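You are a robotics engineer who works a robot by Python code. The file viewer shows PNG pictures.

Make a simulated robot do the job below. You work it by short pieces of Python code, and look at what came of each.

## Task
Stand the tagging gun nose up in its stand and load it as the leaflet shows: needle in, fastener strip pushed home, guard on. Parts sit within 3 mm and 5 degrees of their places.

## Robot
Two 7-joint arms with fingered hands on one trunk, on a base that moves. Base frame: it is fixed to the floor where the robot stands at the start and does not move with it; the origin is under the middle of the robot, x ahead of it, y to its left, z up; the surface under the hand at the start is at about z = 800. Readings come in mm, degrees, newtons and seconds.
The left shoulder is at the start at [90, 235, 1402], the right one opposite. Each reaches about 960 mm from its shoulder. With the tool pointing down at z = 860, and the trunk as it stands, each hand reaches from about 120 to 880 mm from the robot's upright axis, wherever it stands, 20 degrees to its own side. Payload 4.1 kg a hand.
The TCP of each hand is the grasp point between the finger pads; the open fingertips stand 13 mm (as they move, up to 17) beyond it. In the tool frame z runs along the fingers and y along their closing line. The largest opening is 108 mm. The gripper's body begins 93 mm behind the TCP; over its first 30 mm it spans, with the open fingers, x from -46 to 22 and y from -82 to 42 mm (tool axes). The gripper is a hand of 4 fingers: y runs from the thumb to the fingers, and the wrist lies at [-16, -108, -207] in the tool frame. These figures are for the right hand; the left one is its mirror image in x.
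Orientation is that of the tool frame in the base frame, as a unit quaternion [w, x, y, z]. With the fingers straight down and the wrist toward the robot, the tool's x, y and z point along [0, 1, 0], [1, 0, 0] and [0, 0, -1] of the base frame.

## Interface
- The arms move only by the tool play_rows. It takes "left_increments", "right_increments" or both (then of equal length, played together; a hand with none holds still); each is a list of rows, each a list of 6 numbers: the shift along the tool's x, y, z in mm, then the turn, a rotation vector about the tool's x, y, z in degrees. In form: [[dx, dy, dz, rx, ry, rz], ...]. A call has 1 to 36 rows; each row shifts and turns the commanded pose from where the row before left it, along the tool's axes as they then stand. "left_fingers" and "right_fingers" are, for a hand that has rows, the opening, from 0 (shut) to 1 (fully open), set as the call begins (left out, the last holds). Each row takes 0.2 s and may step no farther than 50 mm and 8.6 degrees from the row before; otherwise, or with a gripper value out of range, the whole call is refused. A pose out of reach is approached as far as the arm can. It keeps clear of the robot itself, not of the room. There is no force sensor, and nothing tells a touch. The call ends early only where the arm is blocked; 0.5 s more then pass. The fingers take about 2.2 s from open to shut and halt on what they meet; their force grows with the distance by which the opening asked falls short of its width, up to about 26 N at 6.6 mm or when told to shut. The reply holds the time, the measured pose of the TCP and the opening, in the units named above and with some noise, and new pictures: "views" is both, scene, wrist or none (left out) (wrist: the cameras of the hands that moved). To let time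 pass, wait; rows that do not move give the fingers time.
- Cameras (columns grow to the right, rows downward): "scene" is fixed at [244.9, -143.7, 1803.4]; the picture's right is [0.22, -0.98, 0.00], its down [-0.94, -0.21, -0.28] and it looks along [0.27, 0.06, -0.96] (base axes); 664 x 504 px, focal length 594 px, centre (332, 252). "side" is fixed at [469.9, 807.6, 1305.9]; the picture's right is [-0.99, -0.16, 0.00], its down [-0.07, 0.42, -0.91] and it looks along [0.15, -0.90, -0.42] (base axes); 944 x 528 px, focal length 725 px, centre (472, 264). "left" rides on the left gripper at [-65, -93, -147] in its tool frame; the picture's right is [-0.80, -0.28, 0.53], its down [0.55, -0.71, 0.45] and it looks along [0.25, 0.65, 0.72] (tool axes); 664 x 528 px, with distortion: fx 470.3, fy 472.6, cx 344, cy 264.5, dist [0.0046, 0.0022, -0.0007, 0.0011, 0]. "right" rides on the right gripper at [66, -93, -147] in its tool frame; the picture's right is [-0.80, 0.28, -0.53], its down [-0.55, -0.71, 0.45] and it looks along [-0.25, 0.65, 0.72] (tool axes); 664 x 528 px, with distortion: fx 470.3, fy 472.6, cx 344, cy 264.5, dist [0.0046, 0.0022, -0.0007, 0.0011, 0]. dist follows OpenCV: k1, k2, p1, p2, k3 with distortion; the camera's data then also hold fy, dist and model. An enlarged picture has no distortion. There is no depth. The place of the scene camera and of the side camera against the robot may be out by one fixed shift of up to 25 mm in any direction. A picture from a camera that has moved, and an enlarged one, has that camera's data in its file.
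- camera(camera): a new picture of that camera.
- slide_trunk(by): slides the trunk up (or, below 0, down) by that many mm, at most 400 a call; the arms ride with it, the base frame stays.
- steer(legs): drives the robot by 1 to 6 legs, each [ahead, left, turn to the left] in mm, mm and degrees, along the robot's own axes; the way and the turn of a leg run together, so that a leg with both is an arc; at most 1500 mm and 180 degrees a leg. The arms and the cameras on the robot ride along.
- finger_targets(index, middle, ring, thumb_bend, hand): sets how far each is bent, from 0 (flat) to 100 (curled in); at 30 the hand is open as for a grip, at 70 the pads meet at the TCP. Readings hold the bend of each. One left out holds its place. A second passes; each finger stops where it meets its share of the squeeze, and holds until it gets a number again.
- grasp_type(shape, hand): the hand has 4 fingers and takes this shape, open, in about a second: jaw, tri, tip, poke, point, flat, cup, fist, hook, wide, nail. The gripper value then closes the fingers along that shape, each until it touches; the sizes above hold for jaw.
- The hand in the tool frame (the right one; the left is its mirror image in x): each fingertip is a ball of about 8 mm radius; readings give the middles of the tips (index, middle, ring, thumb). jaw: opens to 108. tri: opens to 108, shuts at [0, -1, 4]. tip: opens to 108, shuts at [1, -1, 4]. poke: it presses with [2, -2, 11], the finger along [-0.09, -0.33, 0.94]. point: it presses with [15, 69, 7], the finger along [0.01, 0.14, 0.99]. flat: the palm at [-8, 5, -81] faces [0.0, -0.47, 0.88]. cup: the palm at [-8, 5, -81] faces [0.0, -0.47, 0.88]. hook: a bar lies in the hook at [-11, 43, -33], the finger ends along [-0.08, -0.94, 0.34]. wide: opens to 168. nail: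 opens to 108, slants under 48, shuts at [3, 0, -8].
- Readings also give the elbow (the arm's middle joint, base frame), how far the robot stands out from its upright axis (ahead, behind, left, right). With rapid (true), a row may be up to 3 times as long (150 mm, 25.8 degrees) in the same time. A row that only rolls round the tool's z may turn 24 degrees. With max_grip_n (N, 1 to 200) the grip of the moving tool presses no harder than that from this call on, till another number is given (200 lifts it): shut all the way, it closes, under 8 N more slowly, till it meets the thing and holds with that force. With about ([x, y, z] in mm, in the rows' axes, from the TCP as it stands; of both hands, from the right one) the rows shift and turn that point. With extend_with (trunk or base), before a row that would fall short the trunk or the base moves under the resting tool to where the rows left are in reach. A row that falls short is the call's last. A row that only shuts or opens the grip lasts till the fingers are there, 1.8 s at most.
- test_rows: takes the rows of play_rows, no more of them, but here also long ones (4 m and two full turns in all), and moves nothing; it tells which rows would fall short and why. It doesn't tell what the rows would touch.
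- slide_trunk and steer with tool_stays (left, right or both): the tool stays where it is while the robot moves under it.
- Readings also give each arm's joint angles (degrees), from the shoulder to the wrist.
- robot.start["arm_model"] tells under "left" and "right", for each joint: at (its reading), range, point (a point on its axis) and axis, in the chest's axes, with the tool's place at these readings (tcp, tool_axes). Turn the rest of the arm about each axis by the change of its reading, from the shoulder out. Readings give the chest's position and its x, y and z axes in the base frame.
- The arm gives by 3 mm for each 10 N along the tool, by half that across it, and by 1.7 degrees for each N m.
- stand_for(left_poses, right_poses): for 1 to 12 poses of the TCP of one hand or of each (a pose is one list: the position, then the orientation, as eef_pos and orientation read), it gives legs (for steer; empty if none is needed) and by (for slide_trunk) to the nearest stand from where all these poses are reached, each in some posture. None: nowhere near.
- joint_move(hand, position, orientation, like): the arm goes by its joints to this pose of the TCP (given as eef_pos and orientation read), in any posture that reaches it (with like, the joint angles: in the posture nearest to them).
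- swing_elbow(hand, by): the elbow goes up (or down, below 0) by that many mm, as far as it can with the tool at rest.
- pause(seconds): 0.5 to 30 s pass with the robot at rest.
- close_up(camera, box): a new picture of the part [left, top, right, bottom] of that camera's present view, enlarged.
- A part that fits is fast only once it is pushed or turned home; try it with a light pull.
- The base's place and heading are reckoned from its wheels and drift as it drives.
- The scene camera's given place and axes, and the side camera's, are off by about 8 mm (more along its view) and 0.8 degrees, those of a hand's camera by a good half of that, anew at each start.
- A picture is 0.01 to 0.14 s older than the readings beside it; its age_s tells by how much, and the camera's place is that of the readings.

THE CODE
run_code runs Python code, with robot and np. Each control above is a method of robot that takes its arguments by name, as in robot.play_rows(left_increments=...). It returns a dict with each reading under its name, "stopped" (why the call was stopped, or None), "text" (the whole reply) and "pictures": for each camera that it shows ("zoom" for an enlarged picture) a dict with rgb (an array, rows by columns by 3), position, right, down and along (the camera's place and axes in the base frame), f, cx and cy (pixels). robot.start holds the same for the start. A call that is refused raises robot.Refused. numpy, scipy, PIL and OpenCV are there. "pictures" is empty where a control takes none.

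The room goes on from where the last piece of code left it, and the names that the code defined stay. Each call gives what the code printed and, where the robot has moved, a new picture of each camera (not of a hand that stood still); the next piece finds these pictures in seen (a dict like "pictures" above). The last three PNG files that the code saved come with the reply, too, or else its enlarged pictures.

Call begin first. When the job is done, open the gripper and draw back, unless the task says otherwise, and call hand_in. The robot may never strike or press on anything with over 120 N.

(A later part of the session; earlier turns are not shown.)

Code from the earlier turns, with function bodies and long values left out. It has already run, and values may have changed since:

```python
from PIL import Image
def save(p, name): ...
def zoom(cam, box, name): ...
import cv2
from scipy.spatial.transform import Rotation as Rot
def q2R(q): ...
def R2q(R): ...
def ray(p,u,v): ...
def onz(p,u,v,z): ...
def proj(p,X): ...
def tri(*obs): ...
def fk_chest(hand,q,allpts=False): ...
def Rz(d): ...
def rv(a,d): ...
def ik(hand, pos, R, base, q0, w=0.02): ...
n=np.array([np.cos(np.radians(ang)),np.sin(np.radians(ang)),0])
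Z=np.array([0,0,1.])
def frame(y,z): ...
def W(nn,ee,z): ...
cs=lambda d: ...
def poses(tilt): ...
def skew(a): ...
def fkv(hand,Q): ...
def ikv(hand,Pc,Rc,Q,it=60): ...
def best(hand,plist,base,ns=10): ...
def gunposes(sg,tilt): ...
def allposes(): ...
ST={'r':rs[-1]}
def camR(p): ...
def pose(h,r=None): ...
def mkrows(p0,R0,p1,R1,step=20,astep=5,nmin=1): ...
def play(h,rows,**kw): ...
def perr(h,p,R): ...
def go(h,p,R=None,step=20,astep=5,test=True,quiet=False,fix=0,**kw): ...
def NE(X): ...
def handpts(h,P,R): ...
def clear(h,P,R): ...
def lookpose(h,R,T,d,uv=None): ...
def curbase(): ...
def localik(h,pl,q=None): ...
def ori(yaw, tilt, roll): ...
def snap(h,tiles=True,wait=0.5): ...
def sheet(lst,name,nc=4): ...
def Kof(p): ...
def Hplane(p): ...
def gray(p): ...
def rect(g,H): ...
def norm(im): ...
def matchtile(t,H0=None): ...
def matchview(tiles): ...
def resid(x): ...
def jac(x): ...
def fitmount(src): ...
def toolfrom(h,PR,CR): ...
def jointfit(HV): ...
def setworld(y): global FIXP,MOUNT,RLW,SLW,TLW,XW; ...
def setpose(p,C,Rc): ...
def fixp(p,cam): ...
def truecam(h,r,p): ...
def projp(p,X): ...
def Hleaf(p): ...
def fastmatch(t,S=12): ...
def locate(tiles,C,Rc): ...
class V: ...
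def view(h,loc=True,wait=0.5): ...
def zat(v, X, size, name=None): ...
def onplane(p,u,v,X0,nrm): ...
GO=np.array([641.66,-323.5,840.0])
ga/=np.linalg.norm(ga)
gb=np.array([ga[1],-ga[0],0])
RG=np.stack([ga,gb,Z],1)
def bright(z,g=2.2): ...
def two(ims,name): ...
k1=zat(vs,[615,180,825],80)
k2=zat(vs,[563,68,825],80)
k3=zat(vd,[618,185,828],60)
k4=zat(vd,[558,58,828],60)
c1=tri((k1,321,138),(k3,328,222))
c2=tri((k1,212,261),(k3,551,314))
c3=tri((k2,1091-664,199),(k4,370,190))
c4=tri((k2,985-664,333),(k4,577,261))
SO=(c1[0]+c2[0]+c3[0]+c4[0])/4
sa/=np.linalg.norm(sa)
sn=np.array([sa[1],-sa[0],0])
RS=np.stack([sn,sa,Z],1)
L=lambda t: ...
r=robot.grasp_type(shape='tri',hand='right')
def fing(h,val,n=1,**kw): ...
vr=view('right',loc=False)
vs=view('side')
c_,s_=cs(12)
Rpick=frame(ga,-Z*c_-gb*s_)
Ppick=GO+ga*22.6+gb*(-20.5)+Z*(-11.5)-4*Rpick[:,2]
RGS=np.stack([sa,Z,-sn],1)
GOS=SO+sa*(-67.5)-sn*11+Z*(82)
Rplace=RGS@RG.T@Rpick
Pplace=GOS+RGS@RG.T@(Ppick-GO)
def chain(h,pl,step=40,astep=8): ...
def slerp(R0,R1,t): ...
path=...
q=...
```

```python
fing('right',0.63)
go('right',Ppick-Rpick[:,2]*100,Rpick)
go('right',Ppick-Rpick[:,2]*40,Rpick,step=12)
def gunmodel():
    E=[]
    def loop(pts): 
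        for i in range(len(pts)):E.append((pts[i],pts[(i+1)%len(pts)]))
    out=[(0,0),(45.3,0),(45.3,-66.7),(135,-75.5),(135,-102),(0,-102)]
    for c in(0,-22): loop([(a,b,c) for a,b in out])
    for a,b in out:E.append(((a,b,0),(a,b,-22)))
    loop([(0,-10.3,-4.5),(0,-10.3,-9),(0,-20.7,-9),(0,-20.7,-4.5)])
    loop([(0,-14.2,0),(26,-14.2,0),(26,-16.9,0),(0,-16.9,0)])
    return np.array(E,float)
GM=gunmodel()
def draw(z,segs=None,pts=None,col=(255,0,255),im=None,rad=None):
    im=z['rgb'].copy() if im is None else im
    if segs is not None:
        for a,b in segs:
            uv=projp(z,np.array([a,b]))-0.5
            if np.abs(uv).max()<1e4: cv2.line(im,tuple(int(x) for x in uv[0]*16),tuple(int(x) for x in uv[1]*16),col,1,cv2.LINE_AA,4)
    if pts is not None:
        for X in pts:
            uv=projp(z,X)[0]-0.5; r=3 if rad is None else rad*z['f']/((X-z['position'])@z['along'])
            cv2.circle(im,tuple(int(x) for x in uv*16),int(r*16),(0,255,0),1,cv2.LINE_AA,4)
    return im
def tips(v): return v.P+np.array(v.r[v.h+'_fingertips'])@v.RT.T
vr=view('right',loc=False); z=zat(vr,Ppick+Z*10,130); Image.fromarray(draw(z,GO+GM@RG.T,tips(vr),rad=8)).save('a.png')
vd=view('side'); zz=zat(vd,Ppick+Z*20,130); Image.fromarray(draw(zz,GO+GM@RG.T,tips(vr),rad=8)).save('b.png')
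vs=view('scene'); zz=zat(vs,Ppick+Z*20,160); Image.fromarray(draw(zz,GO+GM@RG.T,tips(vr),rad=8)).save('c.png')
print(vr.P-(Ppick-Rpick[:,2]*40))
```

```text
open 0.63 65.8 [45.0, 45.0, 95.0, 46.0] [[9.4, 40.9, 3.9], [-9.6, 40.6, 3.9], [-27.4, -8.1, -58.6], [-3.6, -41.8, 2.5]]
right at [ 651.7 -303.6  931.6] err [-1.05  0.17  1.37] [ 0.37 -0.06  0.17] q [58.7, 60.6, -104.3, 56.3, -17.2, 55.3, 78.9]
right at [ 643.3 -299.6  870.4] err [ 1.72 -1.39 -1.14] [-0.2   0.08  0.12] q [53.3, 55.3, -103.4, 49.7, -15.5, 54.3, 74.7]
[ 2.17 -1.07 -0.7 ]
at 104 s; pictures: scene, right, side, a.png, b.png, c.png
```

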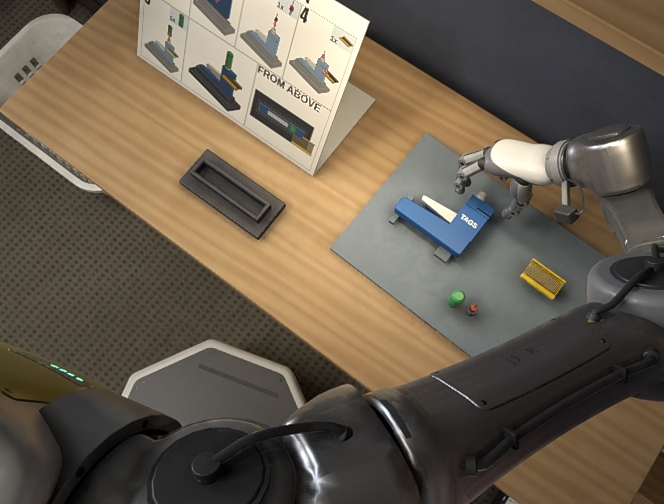

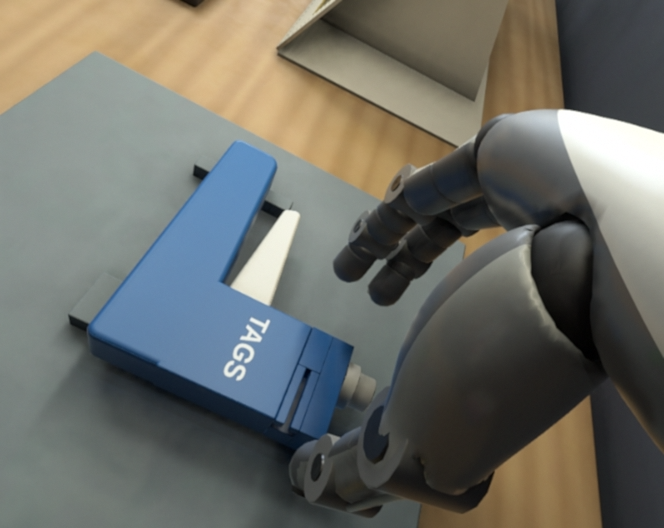

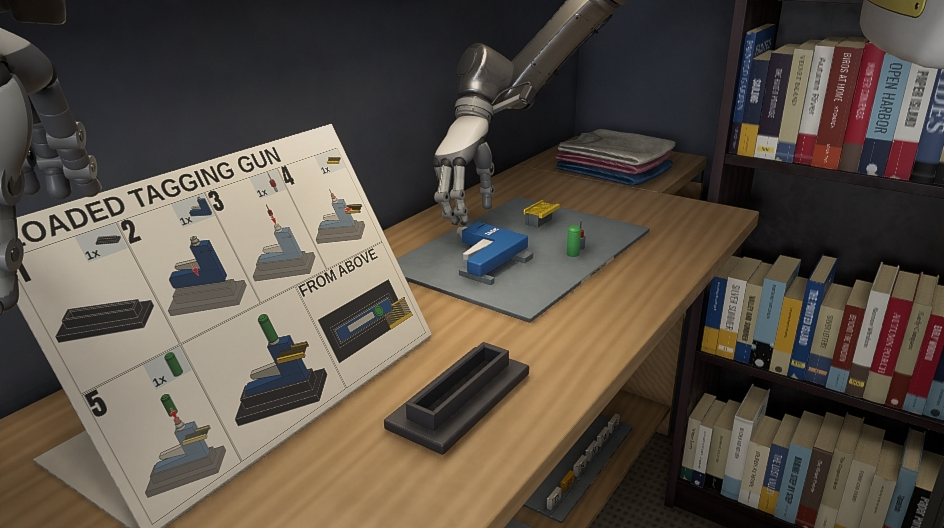

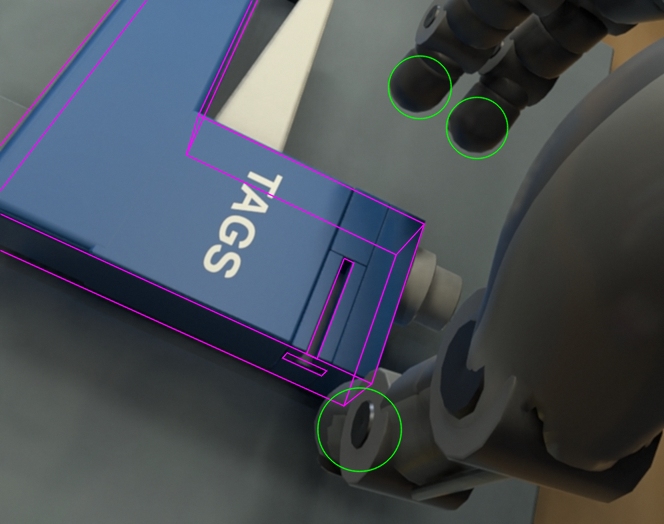

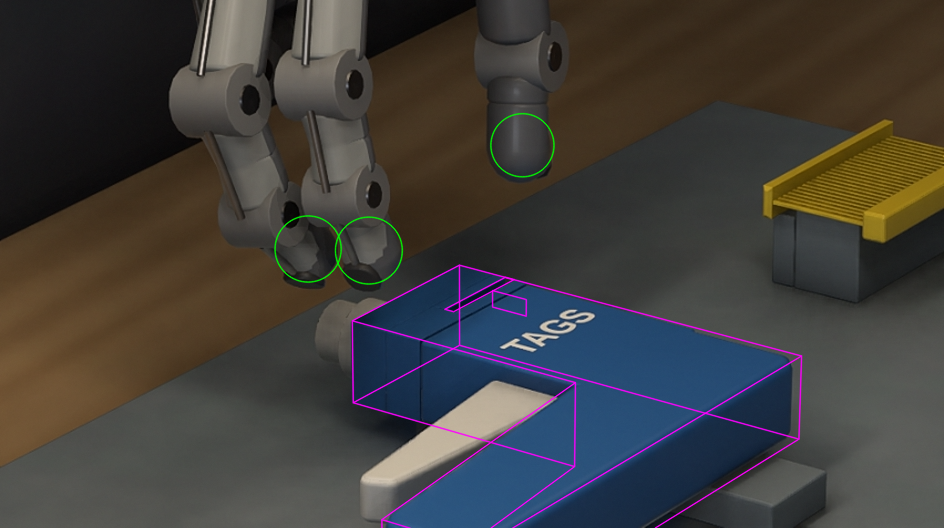

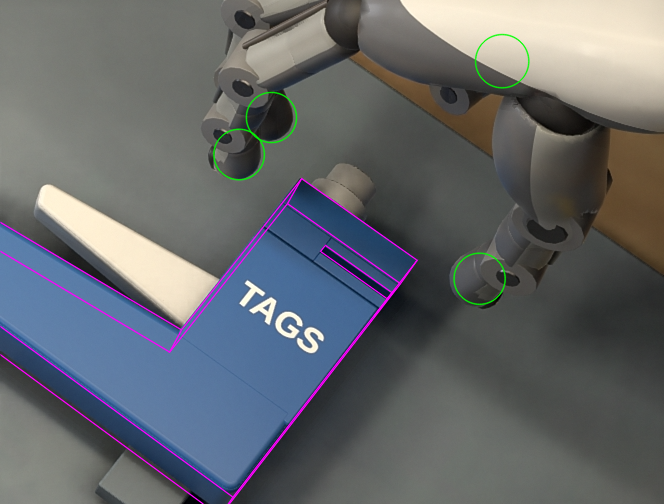

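```python
CMD={'right':(vr.P.copy(),vr.RT.copy()),'left':pose('left')}
def meas(h):
    p=robot.camera(camera=h)['pictures'][h]; return toolfrom(h,pose(h),(p['position'],camR(p)))
def mv(h,P,R=None,step=15,astep=4,gain=0.25,test=True,quiet=False,**kw):
    p0,R0=CMD[h];P=np.array(P,float);R=R0 if R is None else R
    rows=mkrows(p0,R0,P,R,step,astep)
    if test:
        tr=robot.test_rows(**{h+'_increments':rows if len(rows)<=36 else mkrows(p0,R0,P,R,1e9,1e9,30)})
        if ST['okword'] not in tr['text']: print(tr['text']); raise RuntimeError('not reachable')
    r=play(h,rows,**kw)
    if r['stopped']: CMD[h]=pose(h); raise RuntimeError('stopped')
    d,w=perr(h,P,R); Pm,Rm=pose(h)
    CMD[h]=(P+gain*d,slerp(R,Rm,gain))
    if not quiet: print(h,'at',Pm,'err',d,w,'q',np.round(r[h+'_joint angles']).astype(int).tolist(),'w',r[h+'_grip_width'])
    return r
mv('right',Ppick-Rpick[:,2]*15,Rpick,step=8)
mv('right',Ppick,Rpick,step=5)
vr=view('right',loc=False); z=zat(vr,Ppick,110); Image.fromarray(draw(z,GO+GM@RG.T,tips(vr),rad=8)).save('a.png')
vd=view('side'); zz=zat(vd,Ppick+Z*10,100); Image.fromarray(draw(zz,GO+GM@RG.T,tips(vr),rad=8)).save('b.png')
vs=view('scene'); zz=zat(vs,Ppick,130); Image.fromarray(draw(zz,GO+GM@RG.T,tips(vr),rad=8)).save('c.png')
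print(vr.P-Ppick,(tips(vr)-GO)@RG)
```

```text
right at [ 636.9 -295.7  846.1] err [-0.03  0.19 -0.98] [-0.2   0.08  0.12] q [51, 53, -103, 47, -15, 54, 73] w 65.9
right at [ 633.8 -294.7  833.9] err [-0.34 -0.2   1.49] [-0.14 -0.39 -0.5 ] q [50, 52, -102, 46, -14, 54, 72] w 65.9
[ 0.36 -0.36  1.1 ] [[ 63.42 -28.84  -8.41]
 [ 62.97 -10.24 -12.25]
 [ 14.02  19.41  45.38]
 [-19.38 -16.52  -9.66]]
at 106 s; pictures: scene, right, side, a.png, b.png, c.png
```

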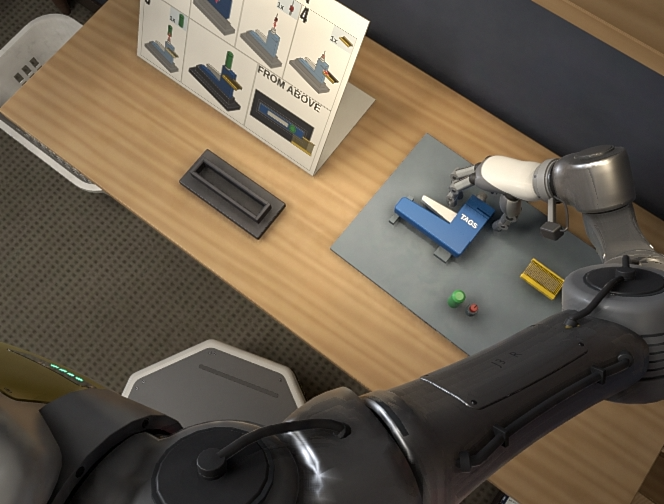

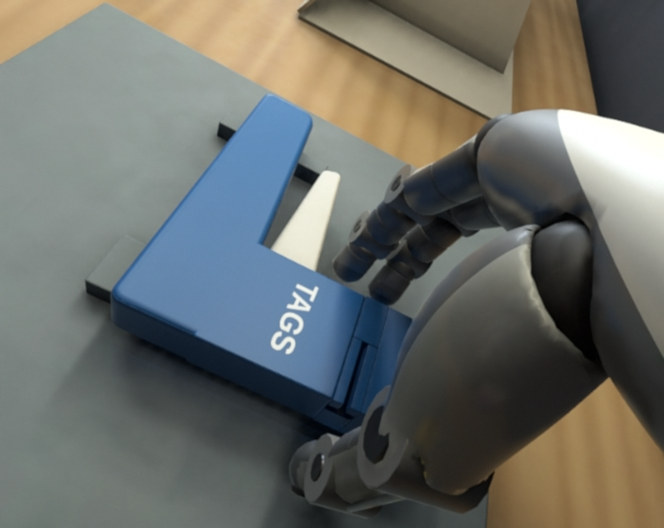

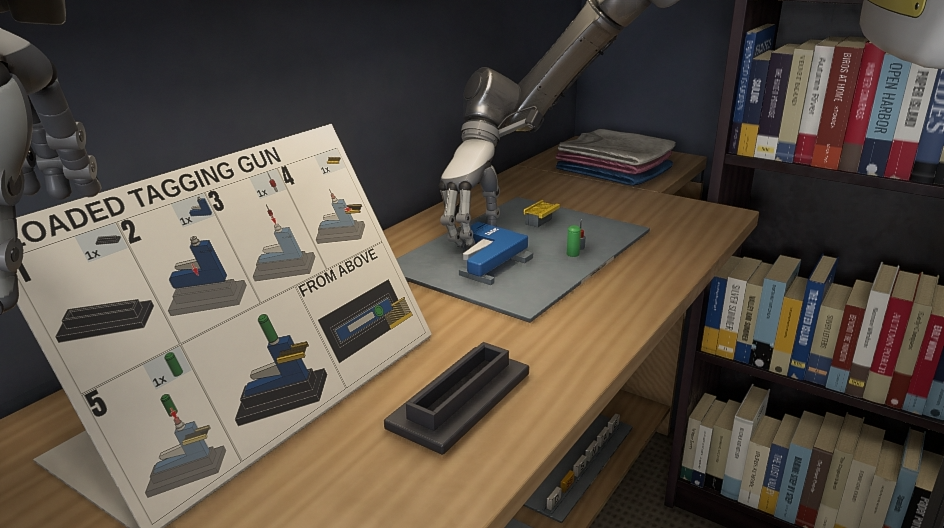

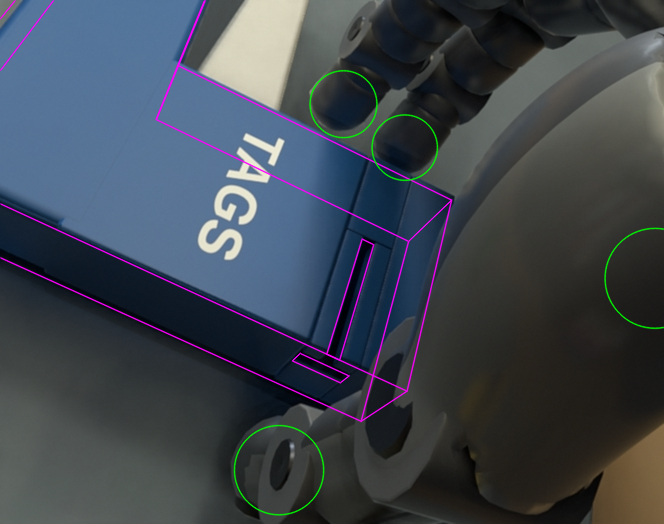

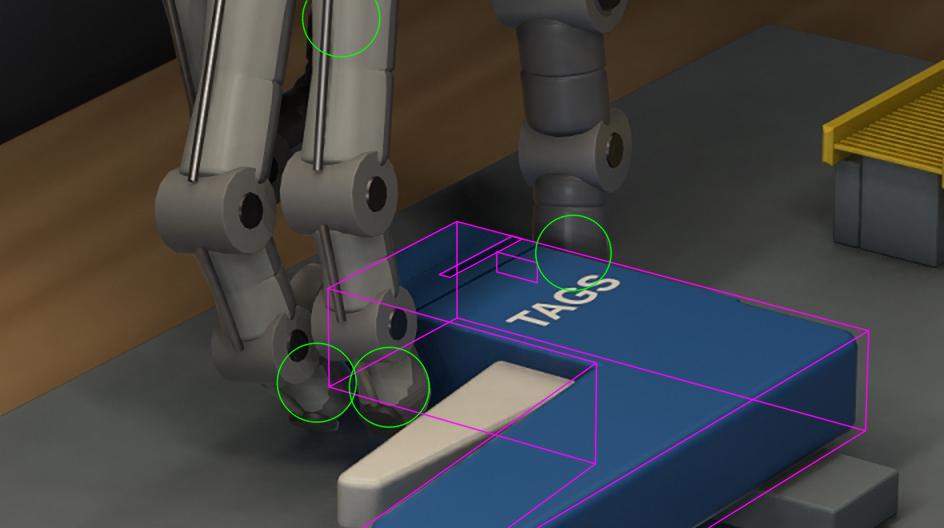

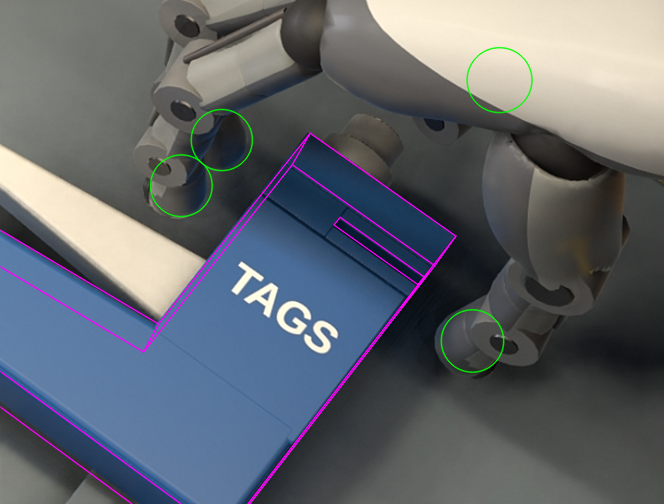

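```python
mv('right',CMD['right'][0]-Z*2.0-gb*1.8,Rpick,step=5)
fing('right',0.47)
fing('right',0.0)
r=robot.pause(seconds=0.7);ST['r']=r;print(r['right_grip_width'],r['right_fingertips'])
vr=view('right',loc=False); z=zat(vr,GO+ga*50-gb*50,200); Image.fromarray(draw(z,GO+GM@RG.T,tips(vr),rad=8)).save('a.png')
vd=view('side'); zz=zat(vd,GO+ga*50-gb*50,110); Image.fromarray(draw(zz,GO+GM@RG.T,tips(vr),rad=8)).save('b.png')
print(vr.P-Ppick,(tips(vr)-GO)@RG)
```

```text
right at [ 633.7 -294.5  830.8] err [ 1.26 -0.75  0.02] [-0.07 -0.31 -0.02] q [49, 52, -102, 45, -14, 54, 71] w 65.9
open 0.47 51.0 [51.0, 52.0, 95.0, 51.0] [[9.7, 33.0, 4.5], [-10.2, 31.8, 4.1], [-26.8, -8.0, -59.9], [-3.2, -34.3, 2.3]]
open 0.0 42.5 [55.0, 55.0, 97.0, 54.0] [[9.6, 27.6, 3.5], [-8.7, 27.7, 4.2], [-26.6, -6.4, -62.0], [-1.7, -28.5, 3.1]]
38.0 [[9.6, 27.6, 3.5], [-8.7, 27.7, 4.2], [-27.2, -6.2, -68.8], [-1.7, -28.5, 3.1]]
[ 0.56 -0.25 -1.19] [[ 50.23 -29.17 -10.23]
 [ 50.33 -11.39 -14.64]
 [ 18.79  21.85  55.45]
 [ -5.87 -18.02 -12.18]]
at 110 s; pictures: scene, right, side, a.png, b.png
```

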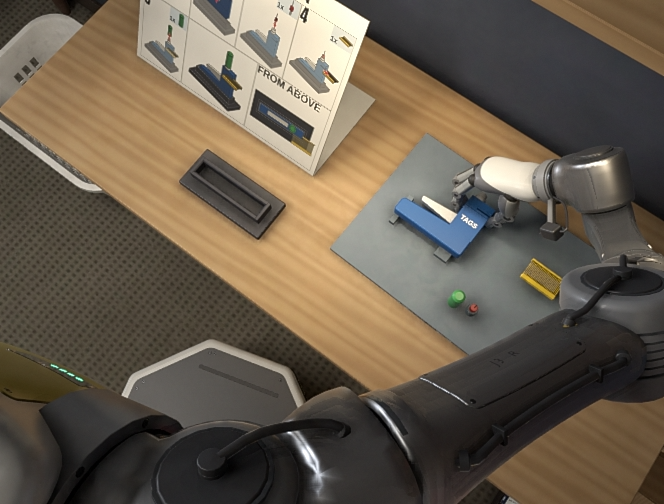

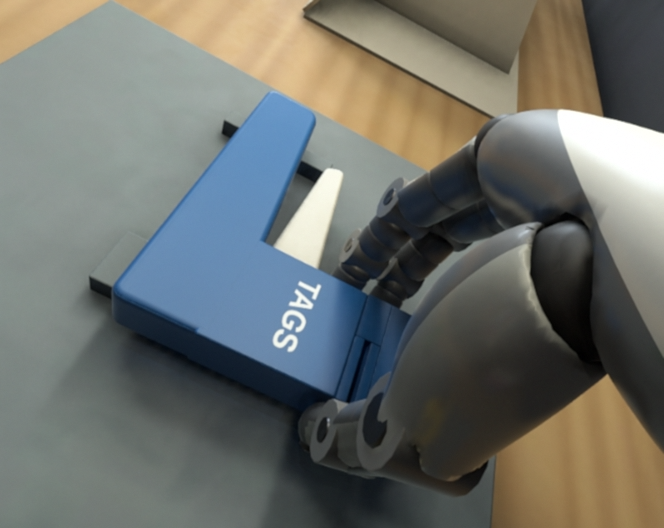

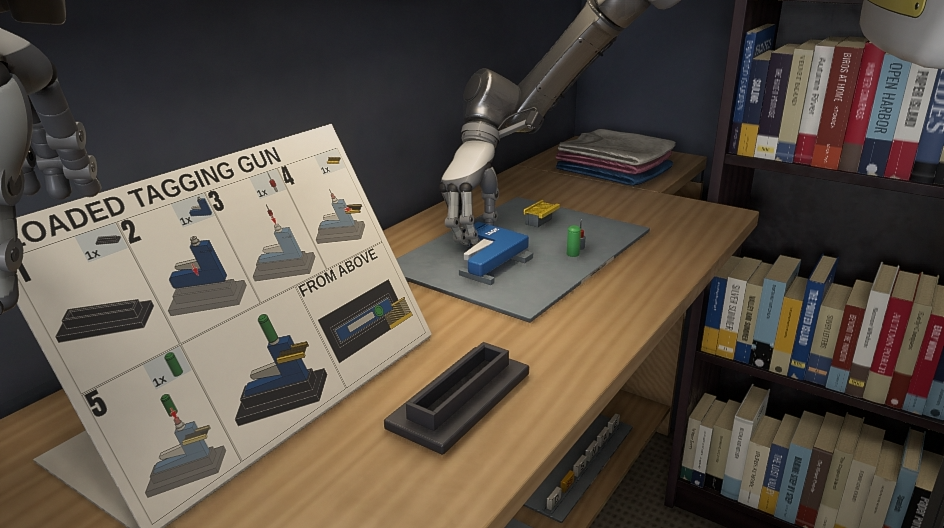

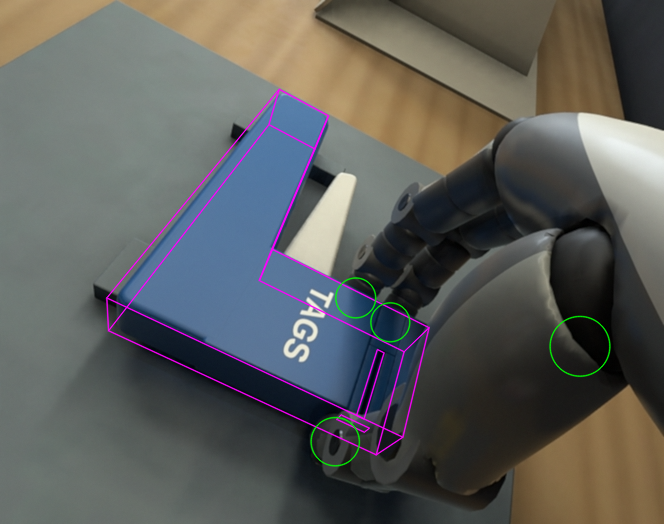

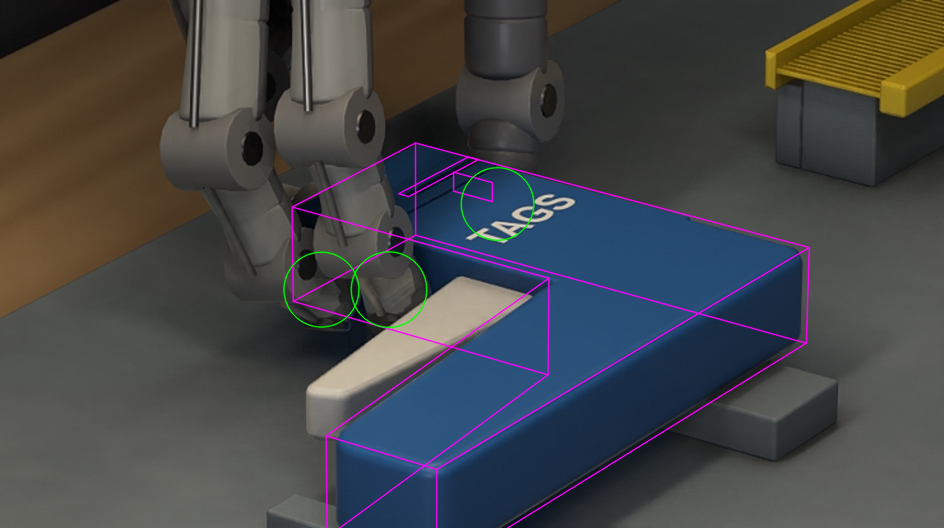

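```python
GinT=(vr.RT.T@(GO-vr.P), vr.RT.T@RG)
def gunnow(v): return v.P+v.RT@GinT[0], v.RT@GinT[1]
mv('right',CMD['right'][0]+Z*12,step=3)
vr=view('right',loc=False,wait=1); O,Rg=gunnow(vr); z=zat(vr,O+Rg@[50,-50,0],200); Image.fromarray(draw(z,O+GM@Rg.T,tips(vr),rad=8)).save('a.png')
vd=view('side'); zz=zat(vd,O+Rg@[60,-50,-10],110); Image.fromarray(draw(zz,O+GM@Rg.T,tips(vr),rad=8)).save('b.png')
print(vr.r['right_fingertips'],vr.r['right_grip_width'])
```

```text
right at [ 633.8 -294.2  842.4] err [ 1.04 -0.26 -0.39] [-0.16 -0.2  -0.01] q [50, 53, -102, 48, -15, 53, 72] w 37.9
[[9.6, 27.6, 3.5], [-8.7, 27.7, 4.2], [-27.0, -3.8, -71.2], [-1.7, -28.5, 3.1]] 37.9
at 113 s; pictures: scene, right, side, a.png, b.png
```

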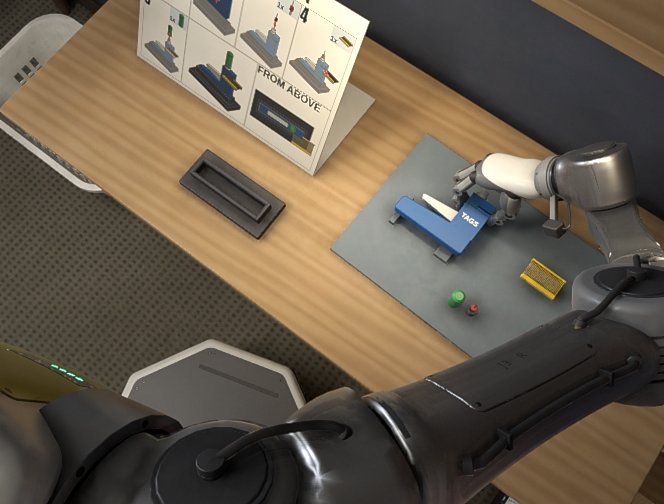

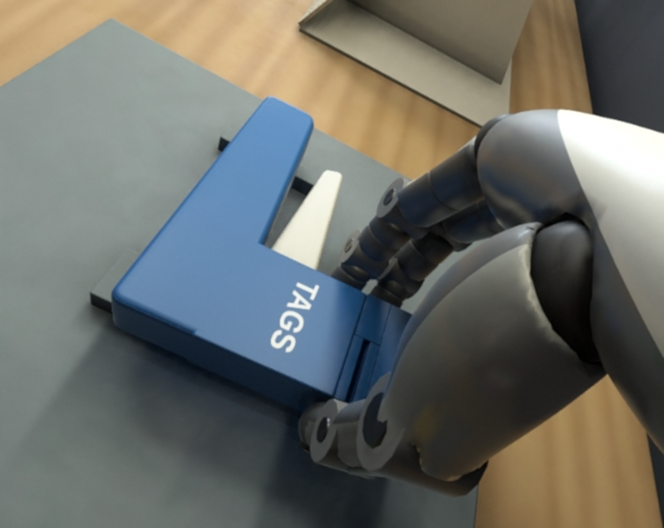

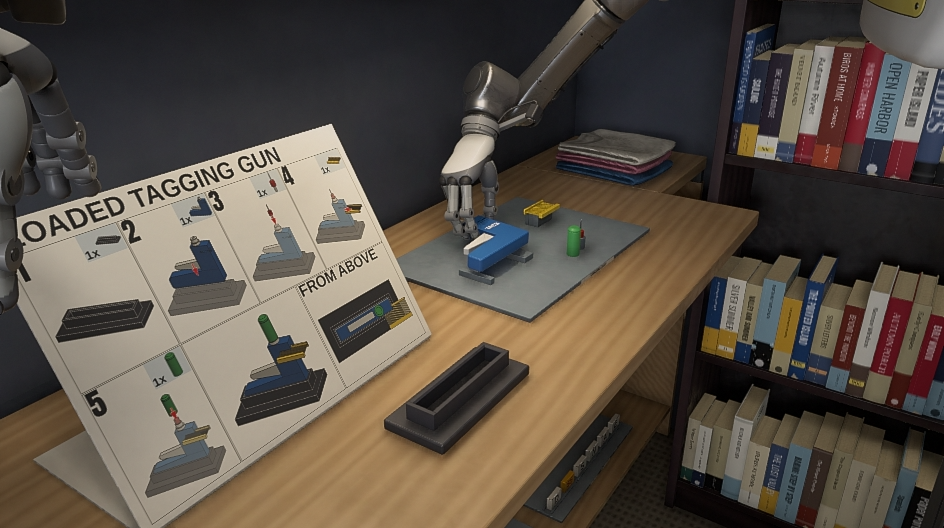

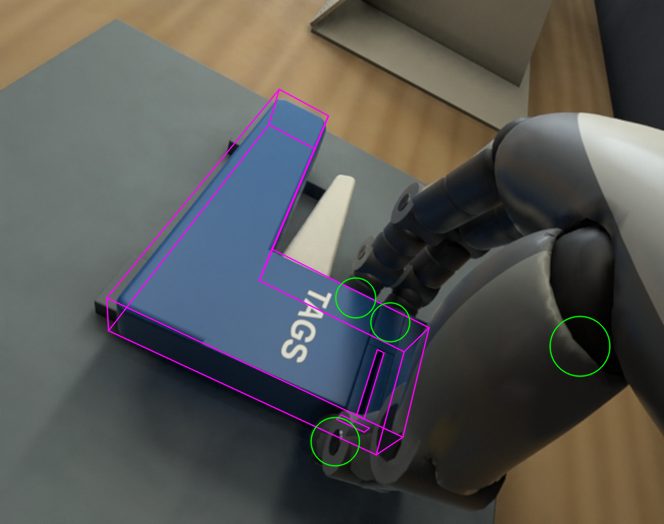

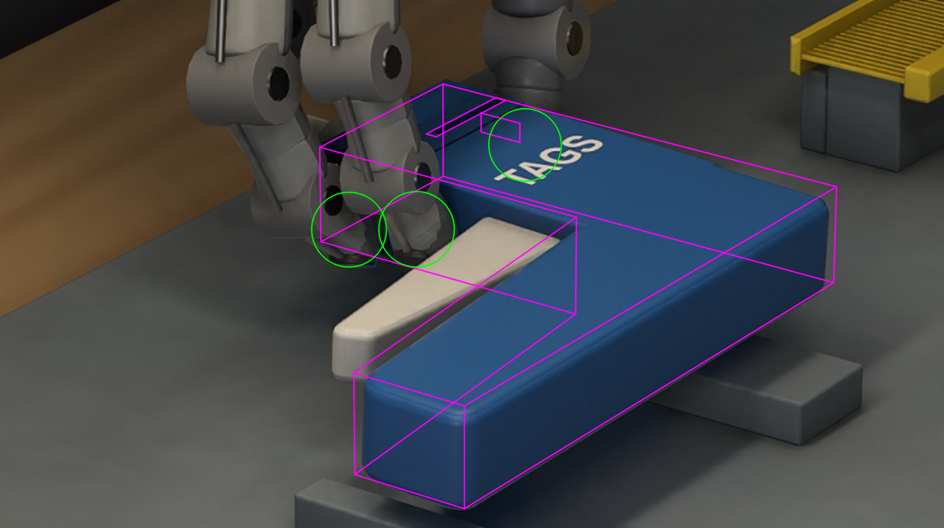

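```python
mv('right',CMD['right'][0]+Z*70-n*20,step=12)
mv('right',W(570,60,990),slerp(Rpick,Rplace,0.5),step=15,astep=3.5)
mv('right',W(490,180,990),Rplace,step=15,astep=3.5)
mv('right',Pplace+Z*65,Rplace,step=15)
vr=view('right',wait=1); O,Rg=gunnow(vr); z=zat(vr,O+Rg@[50,-70,0],220); Image.fromarray(draw(z,O+GM@Rg.T,tips(vr),rad=8)).save('a.png')
vd=view('side'); zz=zat(vd,O+Rg@[60,-70,-10],200); Image.fromarray(draw(zz,O+GM@Rg.T,tips(vr),rad=8)).save('b.png')
vs=view('scene'); zs=zat(vs,O+Rg@[60,-70,-10],200); Image.fromarray(draw(zs,O+GM@Rg.T,tips(vr),rad=8)).save('c.png')
print(vr.r['right_fingertips'],vr.r['right_grip_width'])
```

```text
right at [ 614.5 -286.4  911.8] err [-0.32 -0.69 -0.89] [-0.12 -0.15 -0.  ] q [57, 65, -104, 67, -18, 47, 78] w 37.9
right at [ 544.3 -182.3  991.1] err [ 0.74 -0.52  1.1 ] [-0.07  0.   -0.28] q [58, 81, -114, 123, -42, -26, 71] w 0.0
right at [521.2 -38.7 992.2] err [0.67 0.71 2.2 ] [-0.04  0.31 -0.16] q [42, 46, -118, 118, -62, -86, 38] w 0.0
right at [566.5  84.9 962.1] err [-1.06 -0.59  0.72] [ 0.03 -0.13 -0.17] q [42, 27, -111, 105, -52, -86, 32] w 0.0
right leaflet pts 120 (array([ 0.01,  0.06,  0.01,  0.57, -0.33,  0.57]), 0.07)
[[10.7, 8.8, 6.0], [-9.2, -4.3, 0.3], [-27.5, -8.5, -65.7], [3.1, 3.0, 1.0]] 0.0
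at 133 s; pictures: scene, right, side, a.png, b.png, c.png
```

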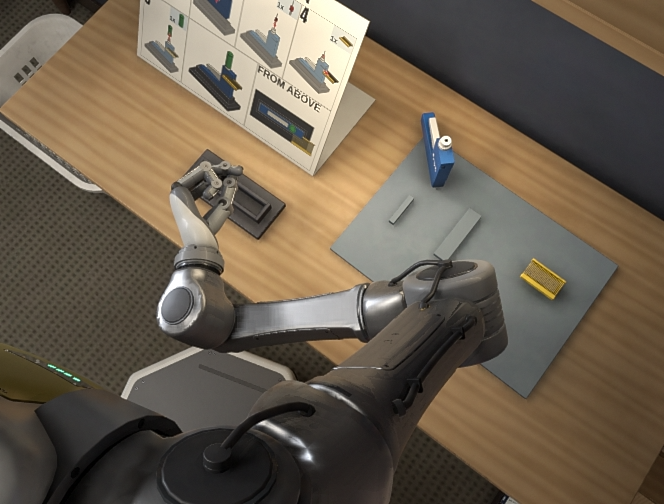

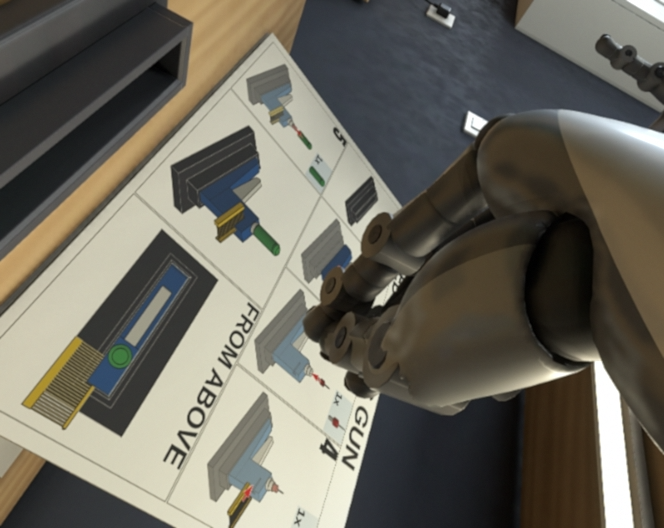

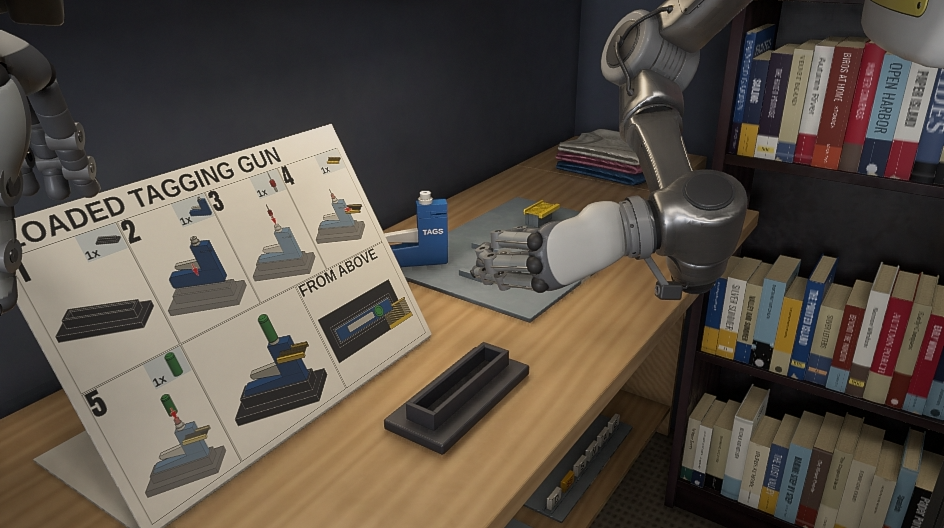

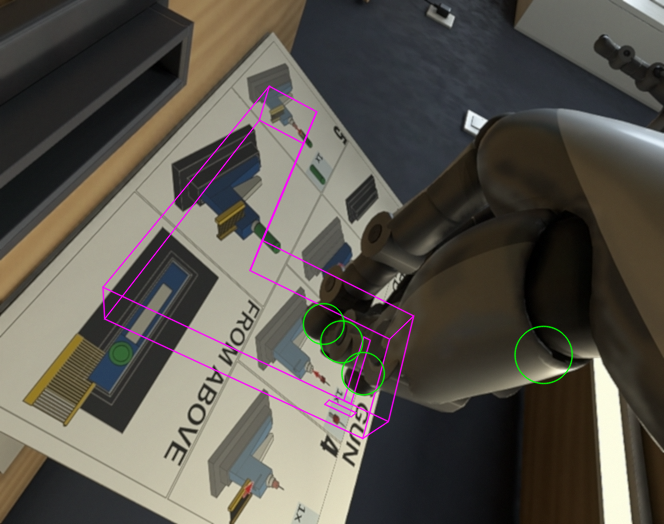

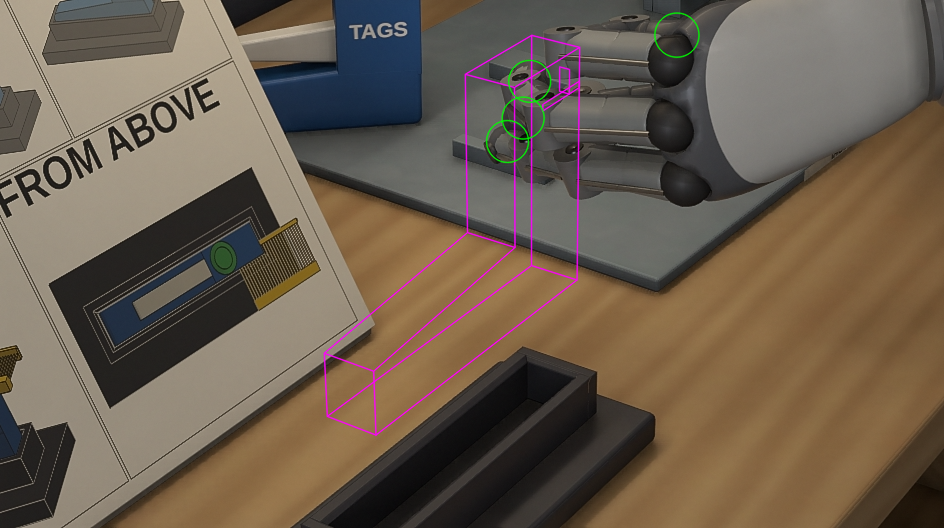

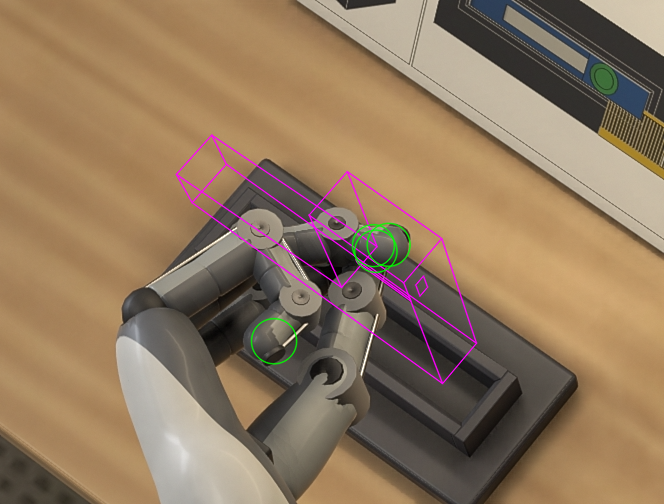

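```python
fing('right',0.6)
mv('right',W(490,180,1030),Rplace,step=20)
mv('right',W(560,-40,1040),slerp(Rpick,Rplace,0.5),step=20)
mv('right',W(640,-160,1020),ori(62,15,0),step=20)
vd=view('side');vs=view('scene');vr=view('right',loc=False)
Xg=np.array([730,-215,860.])
d1=zat(vd,Xg,170,'a.png');d2=zat(vs,Xg,190,'b.png');d3=zat(vd,[510,-350,830],130,'c.png')
```

```text
open 0.6 63.9 [46.0, 46.0, 95.0, 48.0] [[10.6, 40.3, 5.2], [-8.9, 39.8, 5.2], [-26.9, -7.5, -60.1], [-5.3, -39.9, 0.9]]
right at [ 520.2  -40.  1028.9] err [-0.33 -0.59 -1.1 ] [ 0.03 -0.13 -0.17] q [43, 49, -117, 125, -61, -87, 34] w 64.1
right at [ 493.6 -269.3 1038.9] err [ 0.61 -0.67 -1.1 ] [ 0.05 -0.14  0.01] q [56, 99, -104, 120, -93, -7, 121] w 64.1
right hand would fall short: row 4, 5, 6, 7, 8, 9, 10, 11 (row 4: joint 3, 7 at its end (1 is at the shoulder); short by 7.0 mm and 2.0 degrees; another posture of the arm reaches the last pose; with extend_with the robot looks for a place from which the rows are in reach)
right fingertips at the last pose, as now bent (base frame): [[542.0, -378.0, 1025.0], [554.0, -393.0, 1026.0], [515.0, -446.0, 1076.0], [489.0, -437.0, 1008.0]]
Traceback (most recent call last):
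  File "code40", line 5, in <module>
    mv('right',W(640,-160,1020),ori(62,15,0),step=20)
    ~~^^^^^^^^^^^^^^^^^^^^^^^^^^^^^^^^^^^^^^^^^^^^^^^
  File "code36", line 10, in mv
    if ST['okword'] not in tr['text']: print(tr['text']); raise RuntimeError('not reachable')
                                                          ^^^^^^^^^^^^^^^^^^^^^^^^^^^^^^^^^^^
RuntimeError: not reachable
at 142 s; pictures: scene, right, side
```

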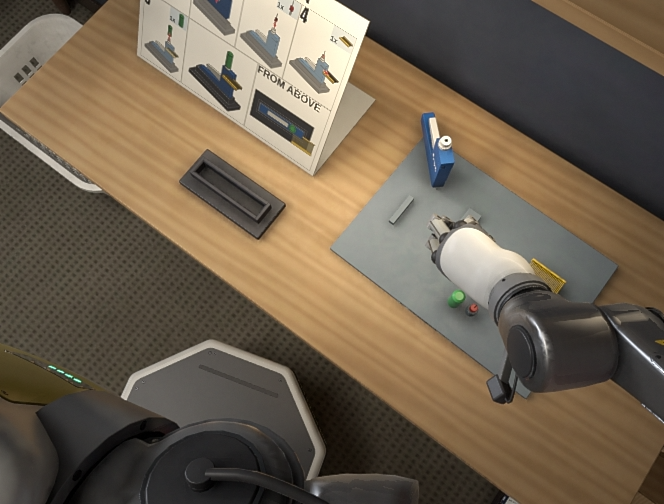

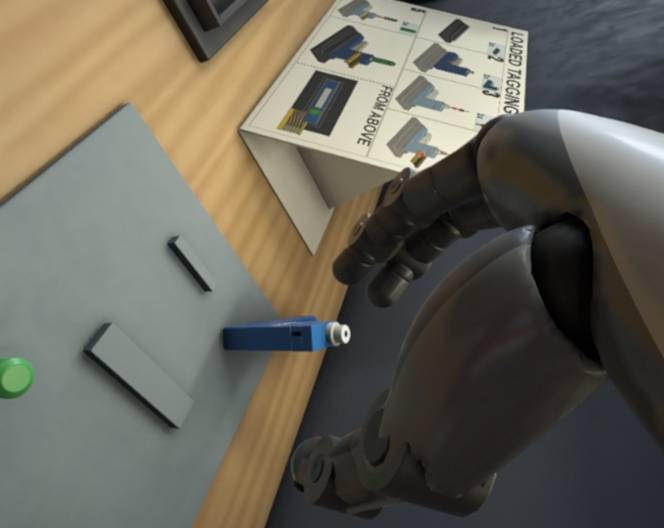

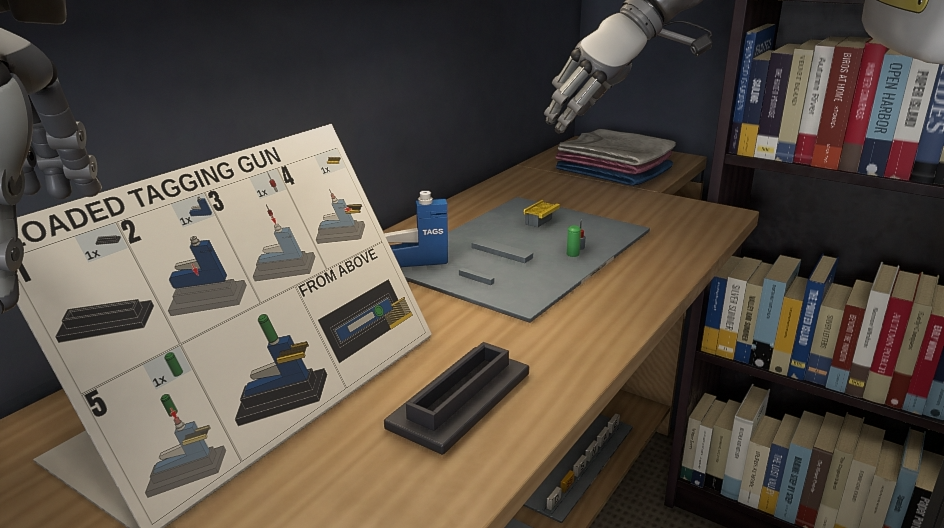

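```python
vd=view('side');vs=view('scene');vr=view('right')
Xg=tri((vs.p,441,155),(vd.p,432,225))[0];print(Xg)
d1=zat(vd,Xg,150,'a.png');d2=zat(vs,Xg+[20,10,0],190,'b.png');d3=zat(vr,Xg,150,'c.png')
```

```text
right leaflet pts 154 (array([-0.02,  0.01, -0.01, -0.4 ,  0.06,  0.12]), 0.06)
[ 699.76 -215.15  875.67]
at 143 s; pictures: scene, side, a.png, b.png, c.png
```

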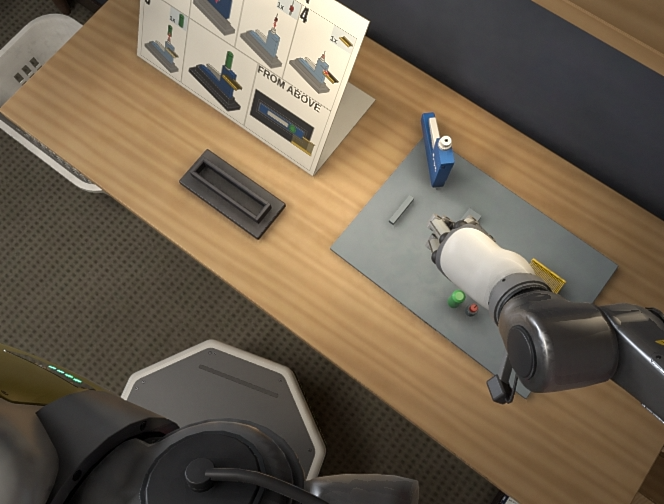

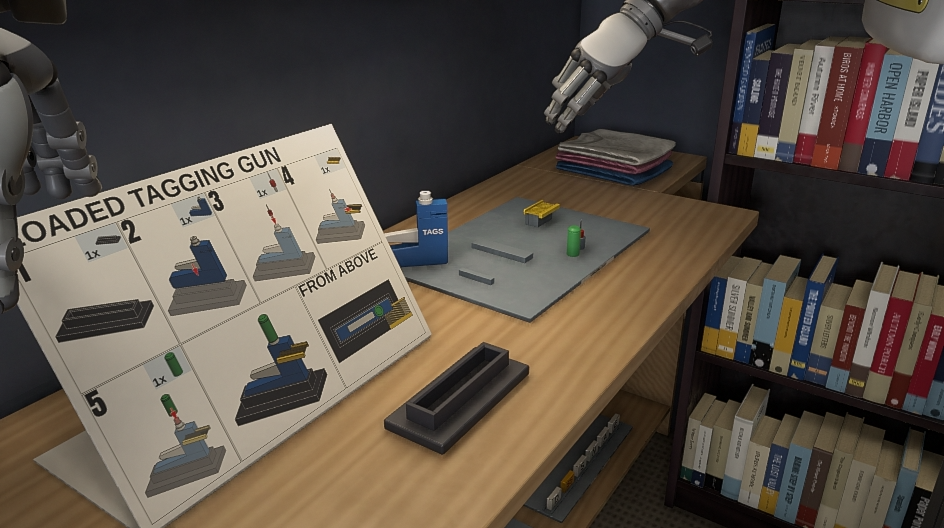

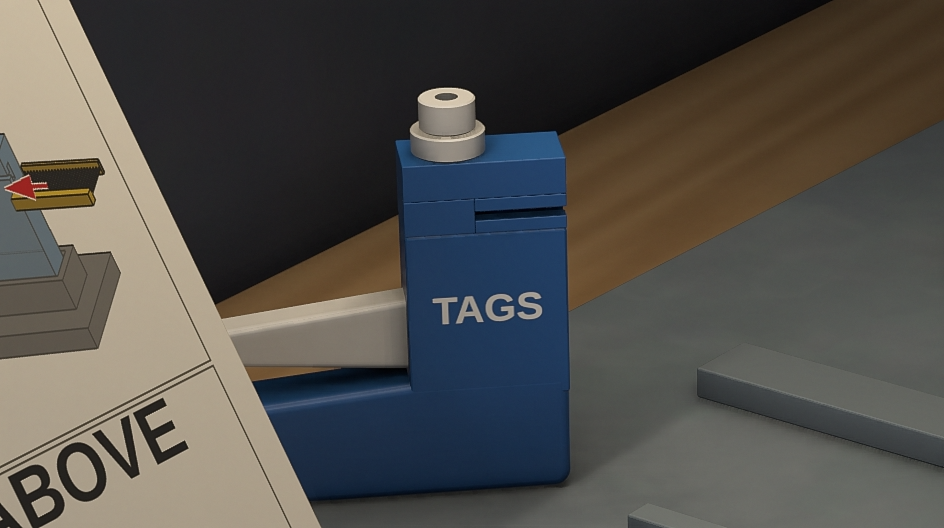

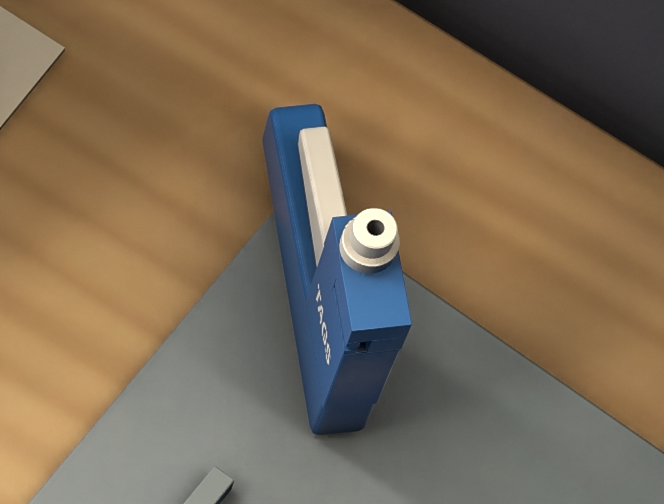

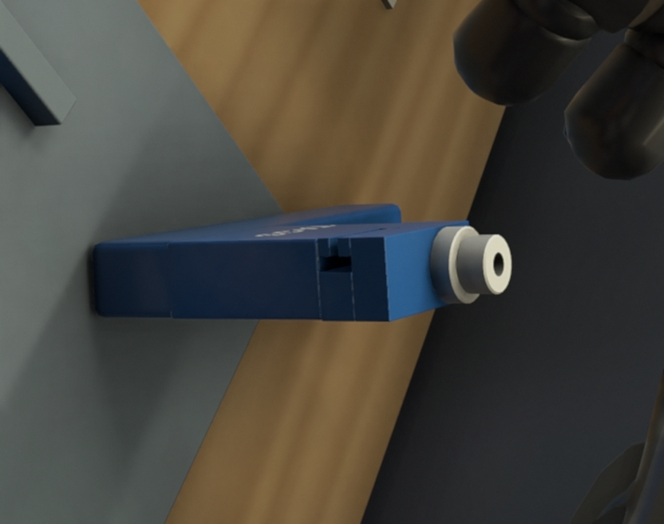

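```python
A=tri((d1,565,157),(d2,352,331),(d3,385,237));B=tri((d1,556,131),(d2,411,324),(d3,388,321));C=tri((d1,402,167),(d2,332,218));Hh=tri((d1,446,97),(d2,375,228),(d3,498,264))
print(A,B,C,Hh,np.linalg.norm(A[0]-B[0]),np.linalg.norm(A[0]-C[0]))
a2=C[0]-A[0];a2[2]=0;a2/=np.linalg.norm(a2);c2=np.cross(Z,a2);RG2=np.stack([a2,Z,c2],1);GO2=A[0]
print(np.degrees(np.arctan2(a2[1],a2[0])),np.linalg.det(RG2),(B[0]-GO2)@RG2,(Hh[0]-GO2)@RG2)
print('slot',[np.round((onplane(d3,*uv,GO2,a2)-GO2)@RG2,2).tolist() for uv in [(320,256),(321,272),(352,272),(351,256),(331,255),(342,255),(330,238),(341,238),(96,280)]])
Image.fromarray(draw(d2,GO2+GM@RG2.T)).save('a.png');Image.fromarray(draw(d1,GO2+GM@RG2.T)).save('b.png')
for t in (25,35,45):
    c_,s_=cs(t); R2=frame(-c2,a2*c_-Z*s_); P2=GO2+RG2@[34,-31,-11]-4*R2[:,2]
    Rp=RGS@RG2.T@R2;Pp=GOS+RGS@RG2.T@(P2-GO2)
    sc,Q,el=best('right',[(P2-R2[:,2]*80,R2),(P2,R2),(Pp+Z*50,Rp),(Pp,Rp),(Pp-Rp[:,2]*80,Rp)],curbase(),ns=20)
    print(t,sc.round(),Q.round(),el.round(),sep='\n')
```

```text
(array([ 671.48, -215.16,  910.  ]), [0.21, 0.15, 0.06]) (array([ 678.39, -235.65,  909.78]), [0.28, 0.22, 0.39]) (array([ 714.7, -200.6,  909.9]), [0.26, 0.26]) (array([ 705.15, -215.3 ,  925.83]), [0.17, 0.09, 0.09]) 21.621601426966873 45.602964730887685
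18.61968221640184 -0.9999999999999999 [  0.    -0.22 -21.62] [ 31.86  15.83 -10.88]
slot [[0.0, -20.58, -4.63], [0.0, -20.55, -8.86], [0.0, -10.82, -8.93], [0.0, -10.84, -4.75], [0.0, -17.08, -4.41], [-0.0, -13.63, -4.45], [0.0, -17.08, 0.06], [0.0, -13.63, 0.0], [0.0, -98.32, -10.58]]
25
[31. 27. 40. 40. 39.]
[[ -12.    8.   -6.   93.  -47.  -19.  133.]
 [  39.   48. -101.   81.  -35.  -68. -145.]
 [  -7.   22.  -47.  104.  -30.  -18.  117.]
 [  -9.   17.  -43.   93.  -42.   -8.  125.]
 [ -12.   28.  -42.  105.  -30.  -10.  119.]]
[[  91. -129. 1018.]
 [ 337. -358. 1192.]
 [ 103. -204. 1032.]
 [  96. -175. 1025.]
 [  63. -239. 1052.]]
35
[43. 35. 35. 44. 31.]
[[ -8.  20. -19. 100. -35. -41. 128.]
 [  0.  12. -17.  83. -43. -34. 132.]
 [  4.  30. -60. 109. -32. -36. 126.]
 [ -3.  22. -51. 100. -32. -26. 117.]
 [ -4.  36. -53. 113. -29. -29. 122.]]
[[ 104. -206. 1033.]
 [ 168. -166. 1021.]
 [ 165. -263. 1055.]
 [ 125. -211. 1033.]
 [ 110. -290. 1071.]]
45
[39. 44. 30. 39. 25.]
[[ -4.  16. -17. 105. -25. -55. 109.]
 [  5.  21. -28.  88. -30. -51. 128.]
 [  9.  31. -64. 114. -24. -52. 118.]
 [  6.  28. -62. 105. -28. -43. 119.]
 [  5.  38. -61. 119. -23. -48. 117.]]
[[ 135. -188. 1025.]
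 [ 191. -219. 1038.]
 [ 200. -268. 1061.]
 [ 180. -249. 1049.]
 [ 163. -308. 1081.]]
at 143 s; pictures: a.png, b.png
```

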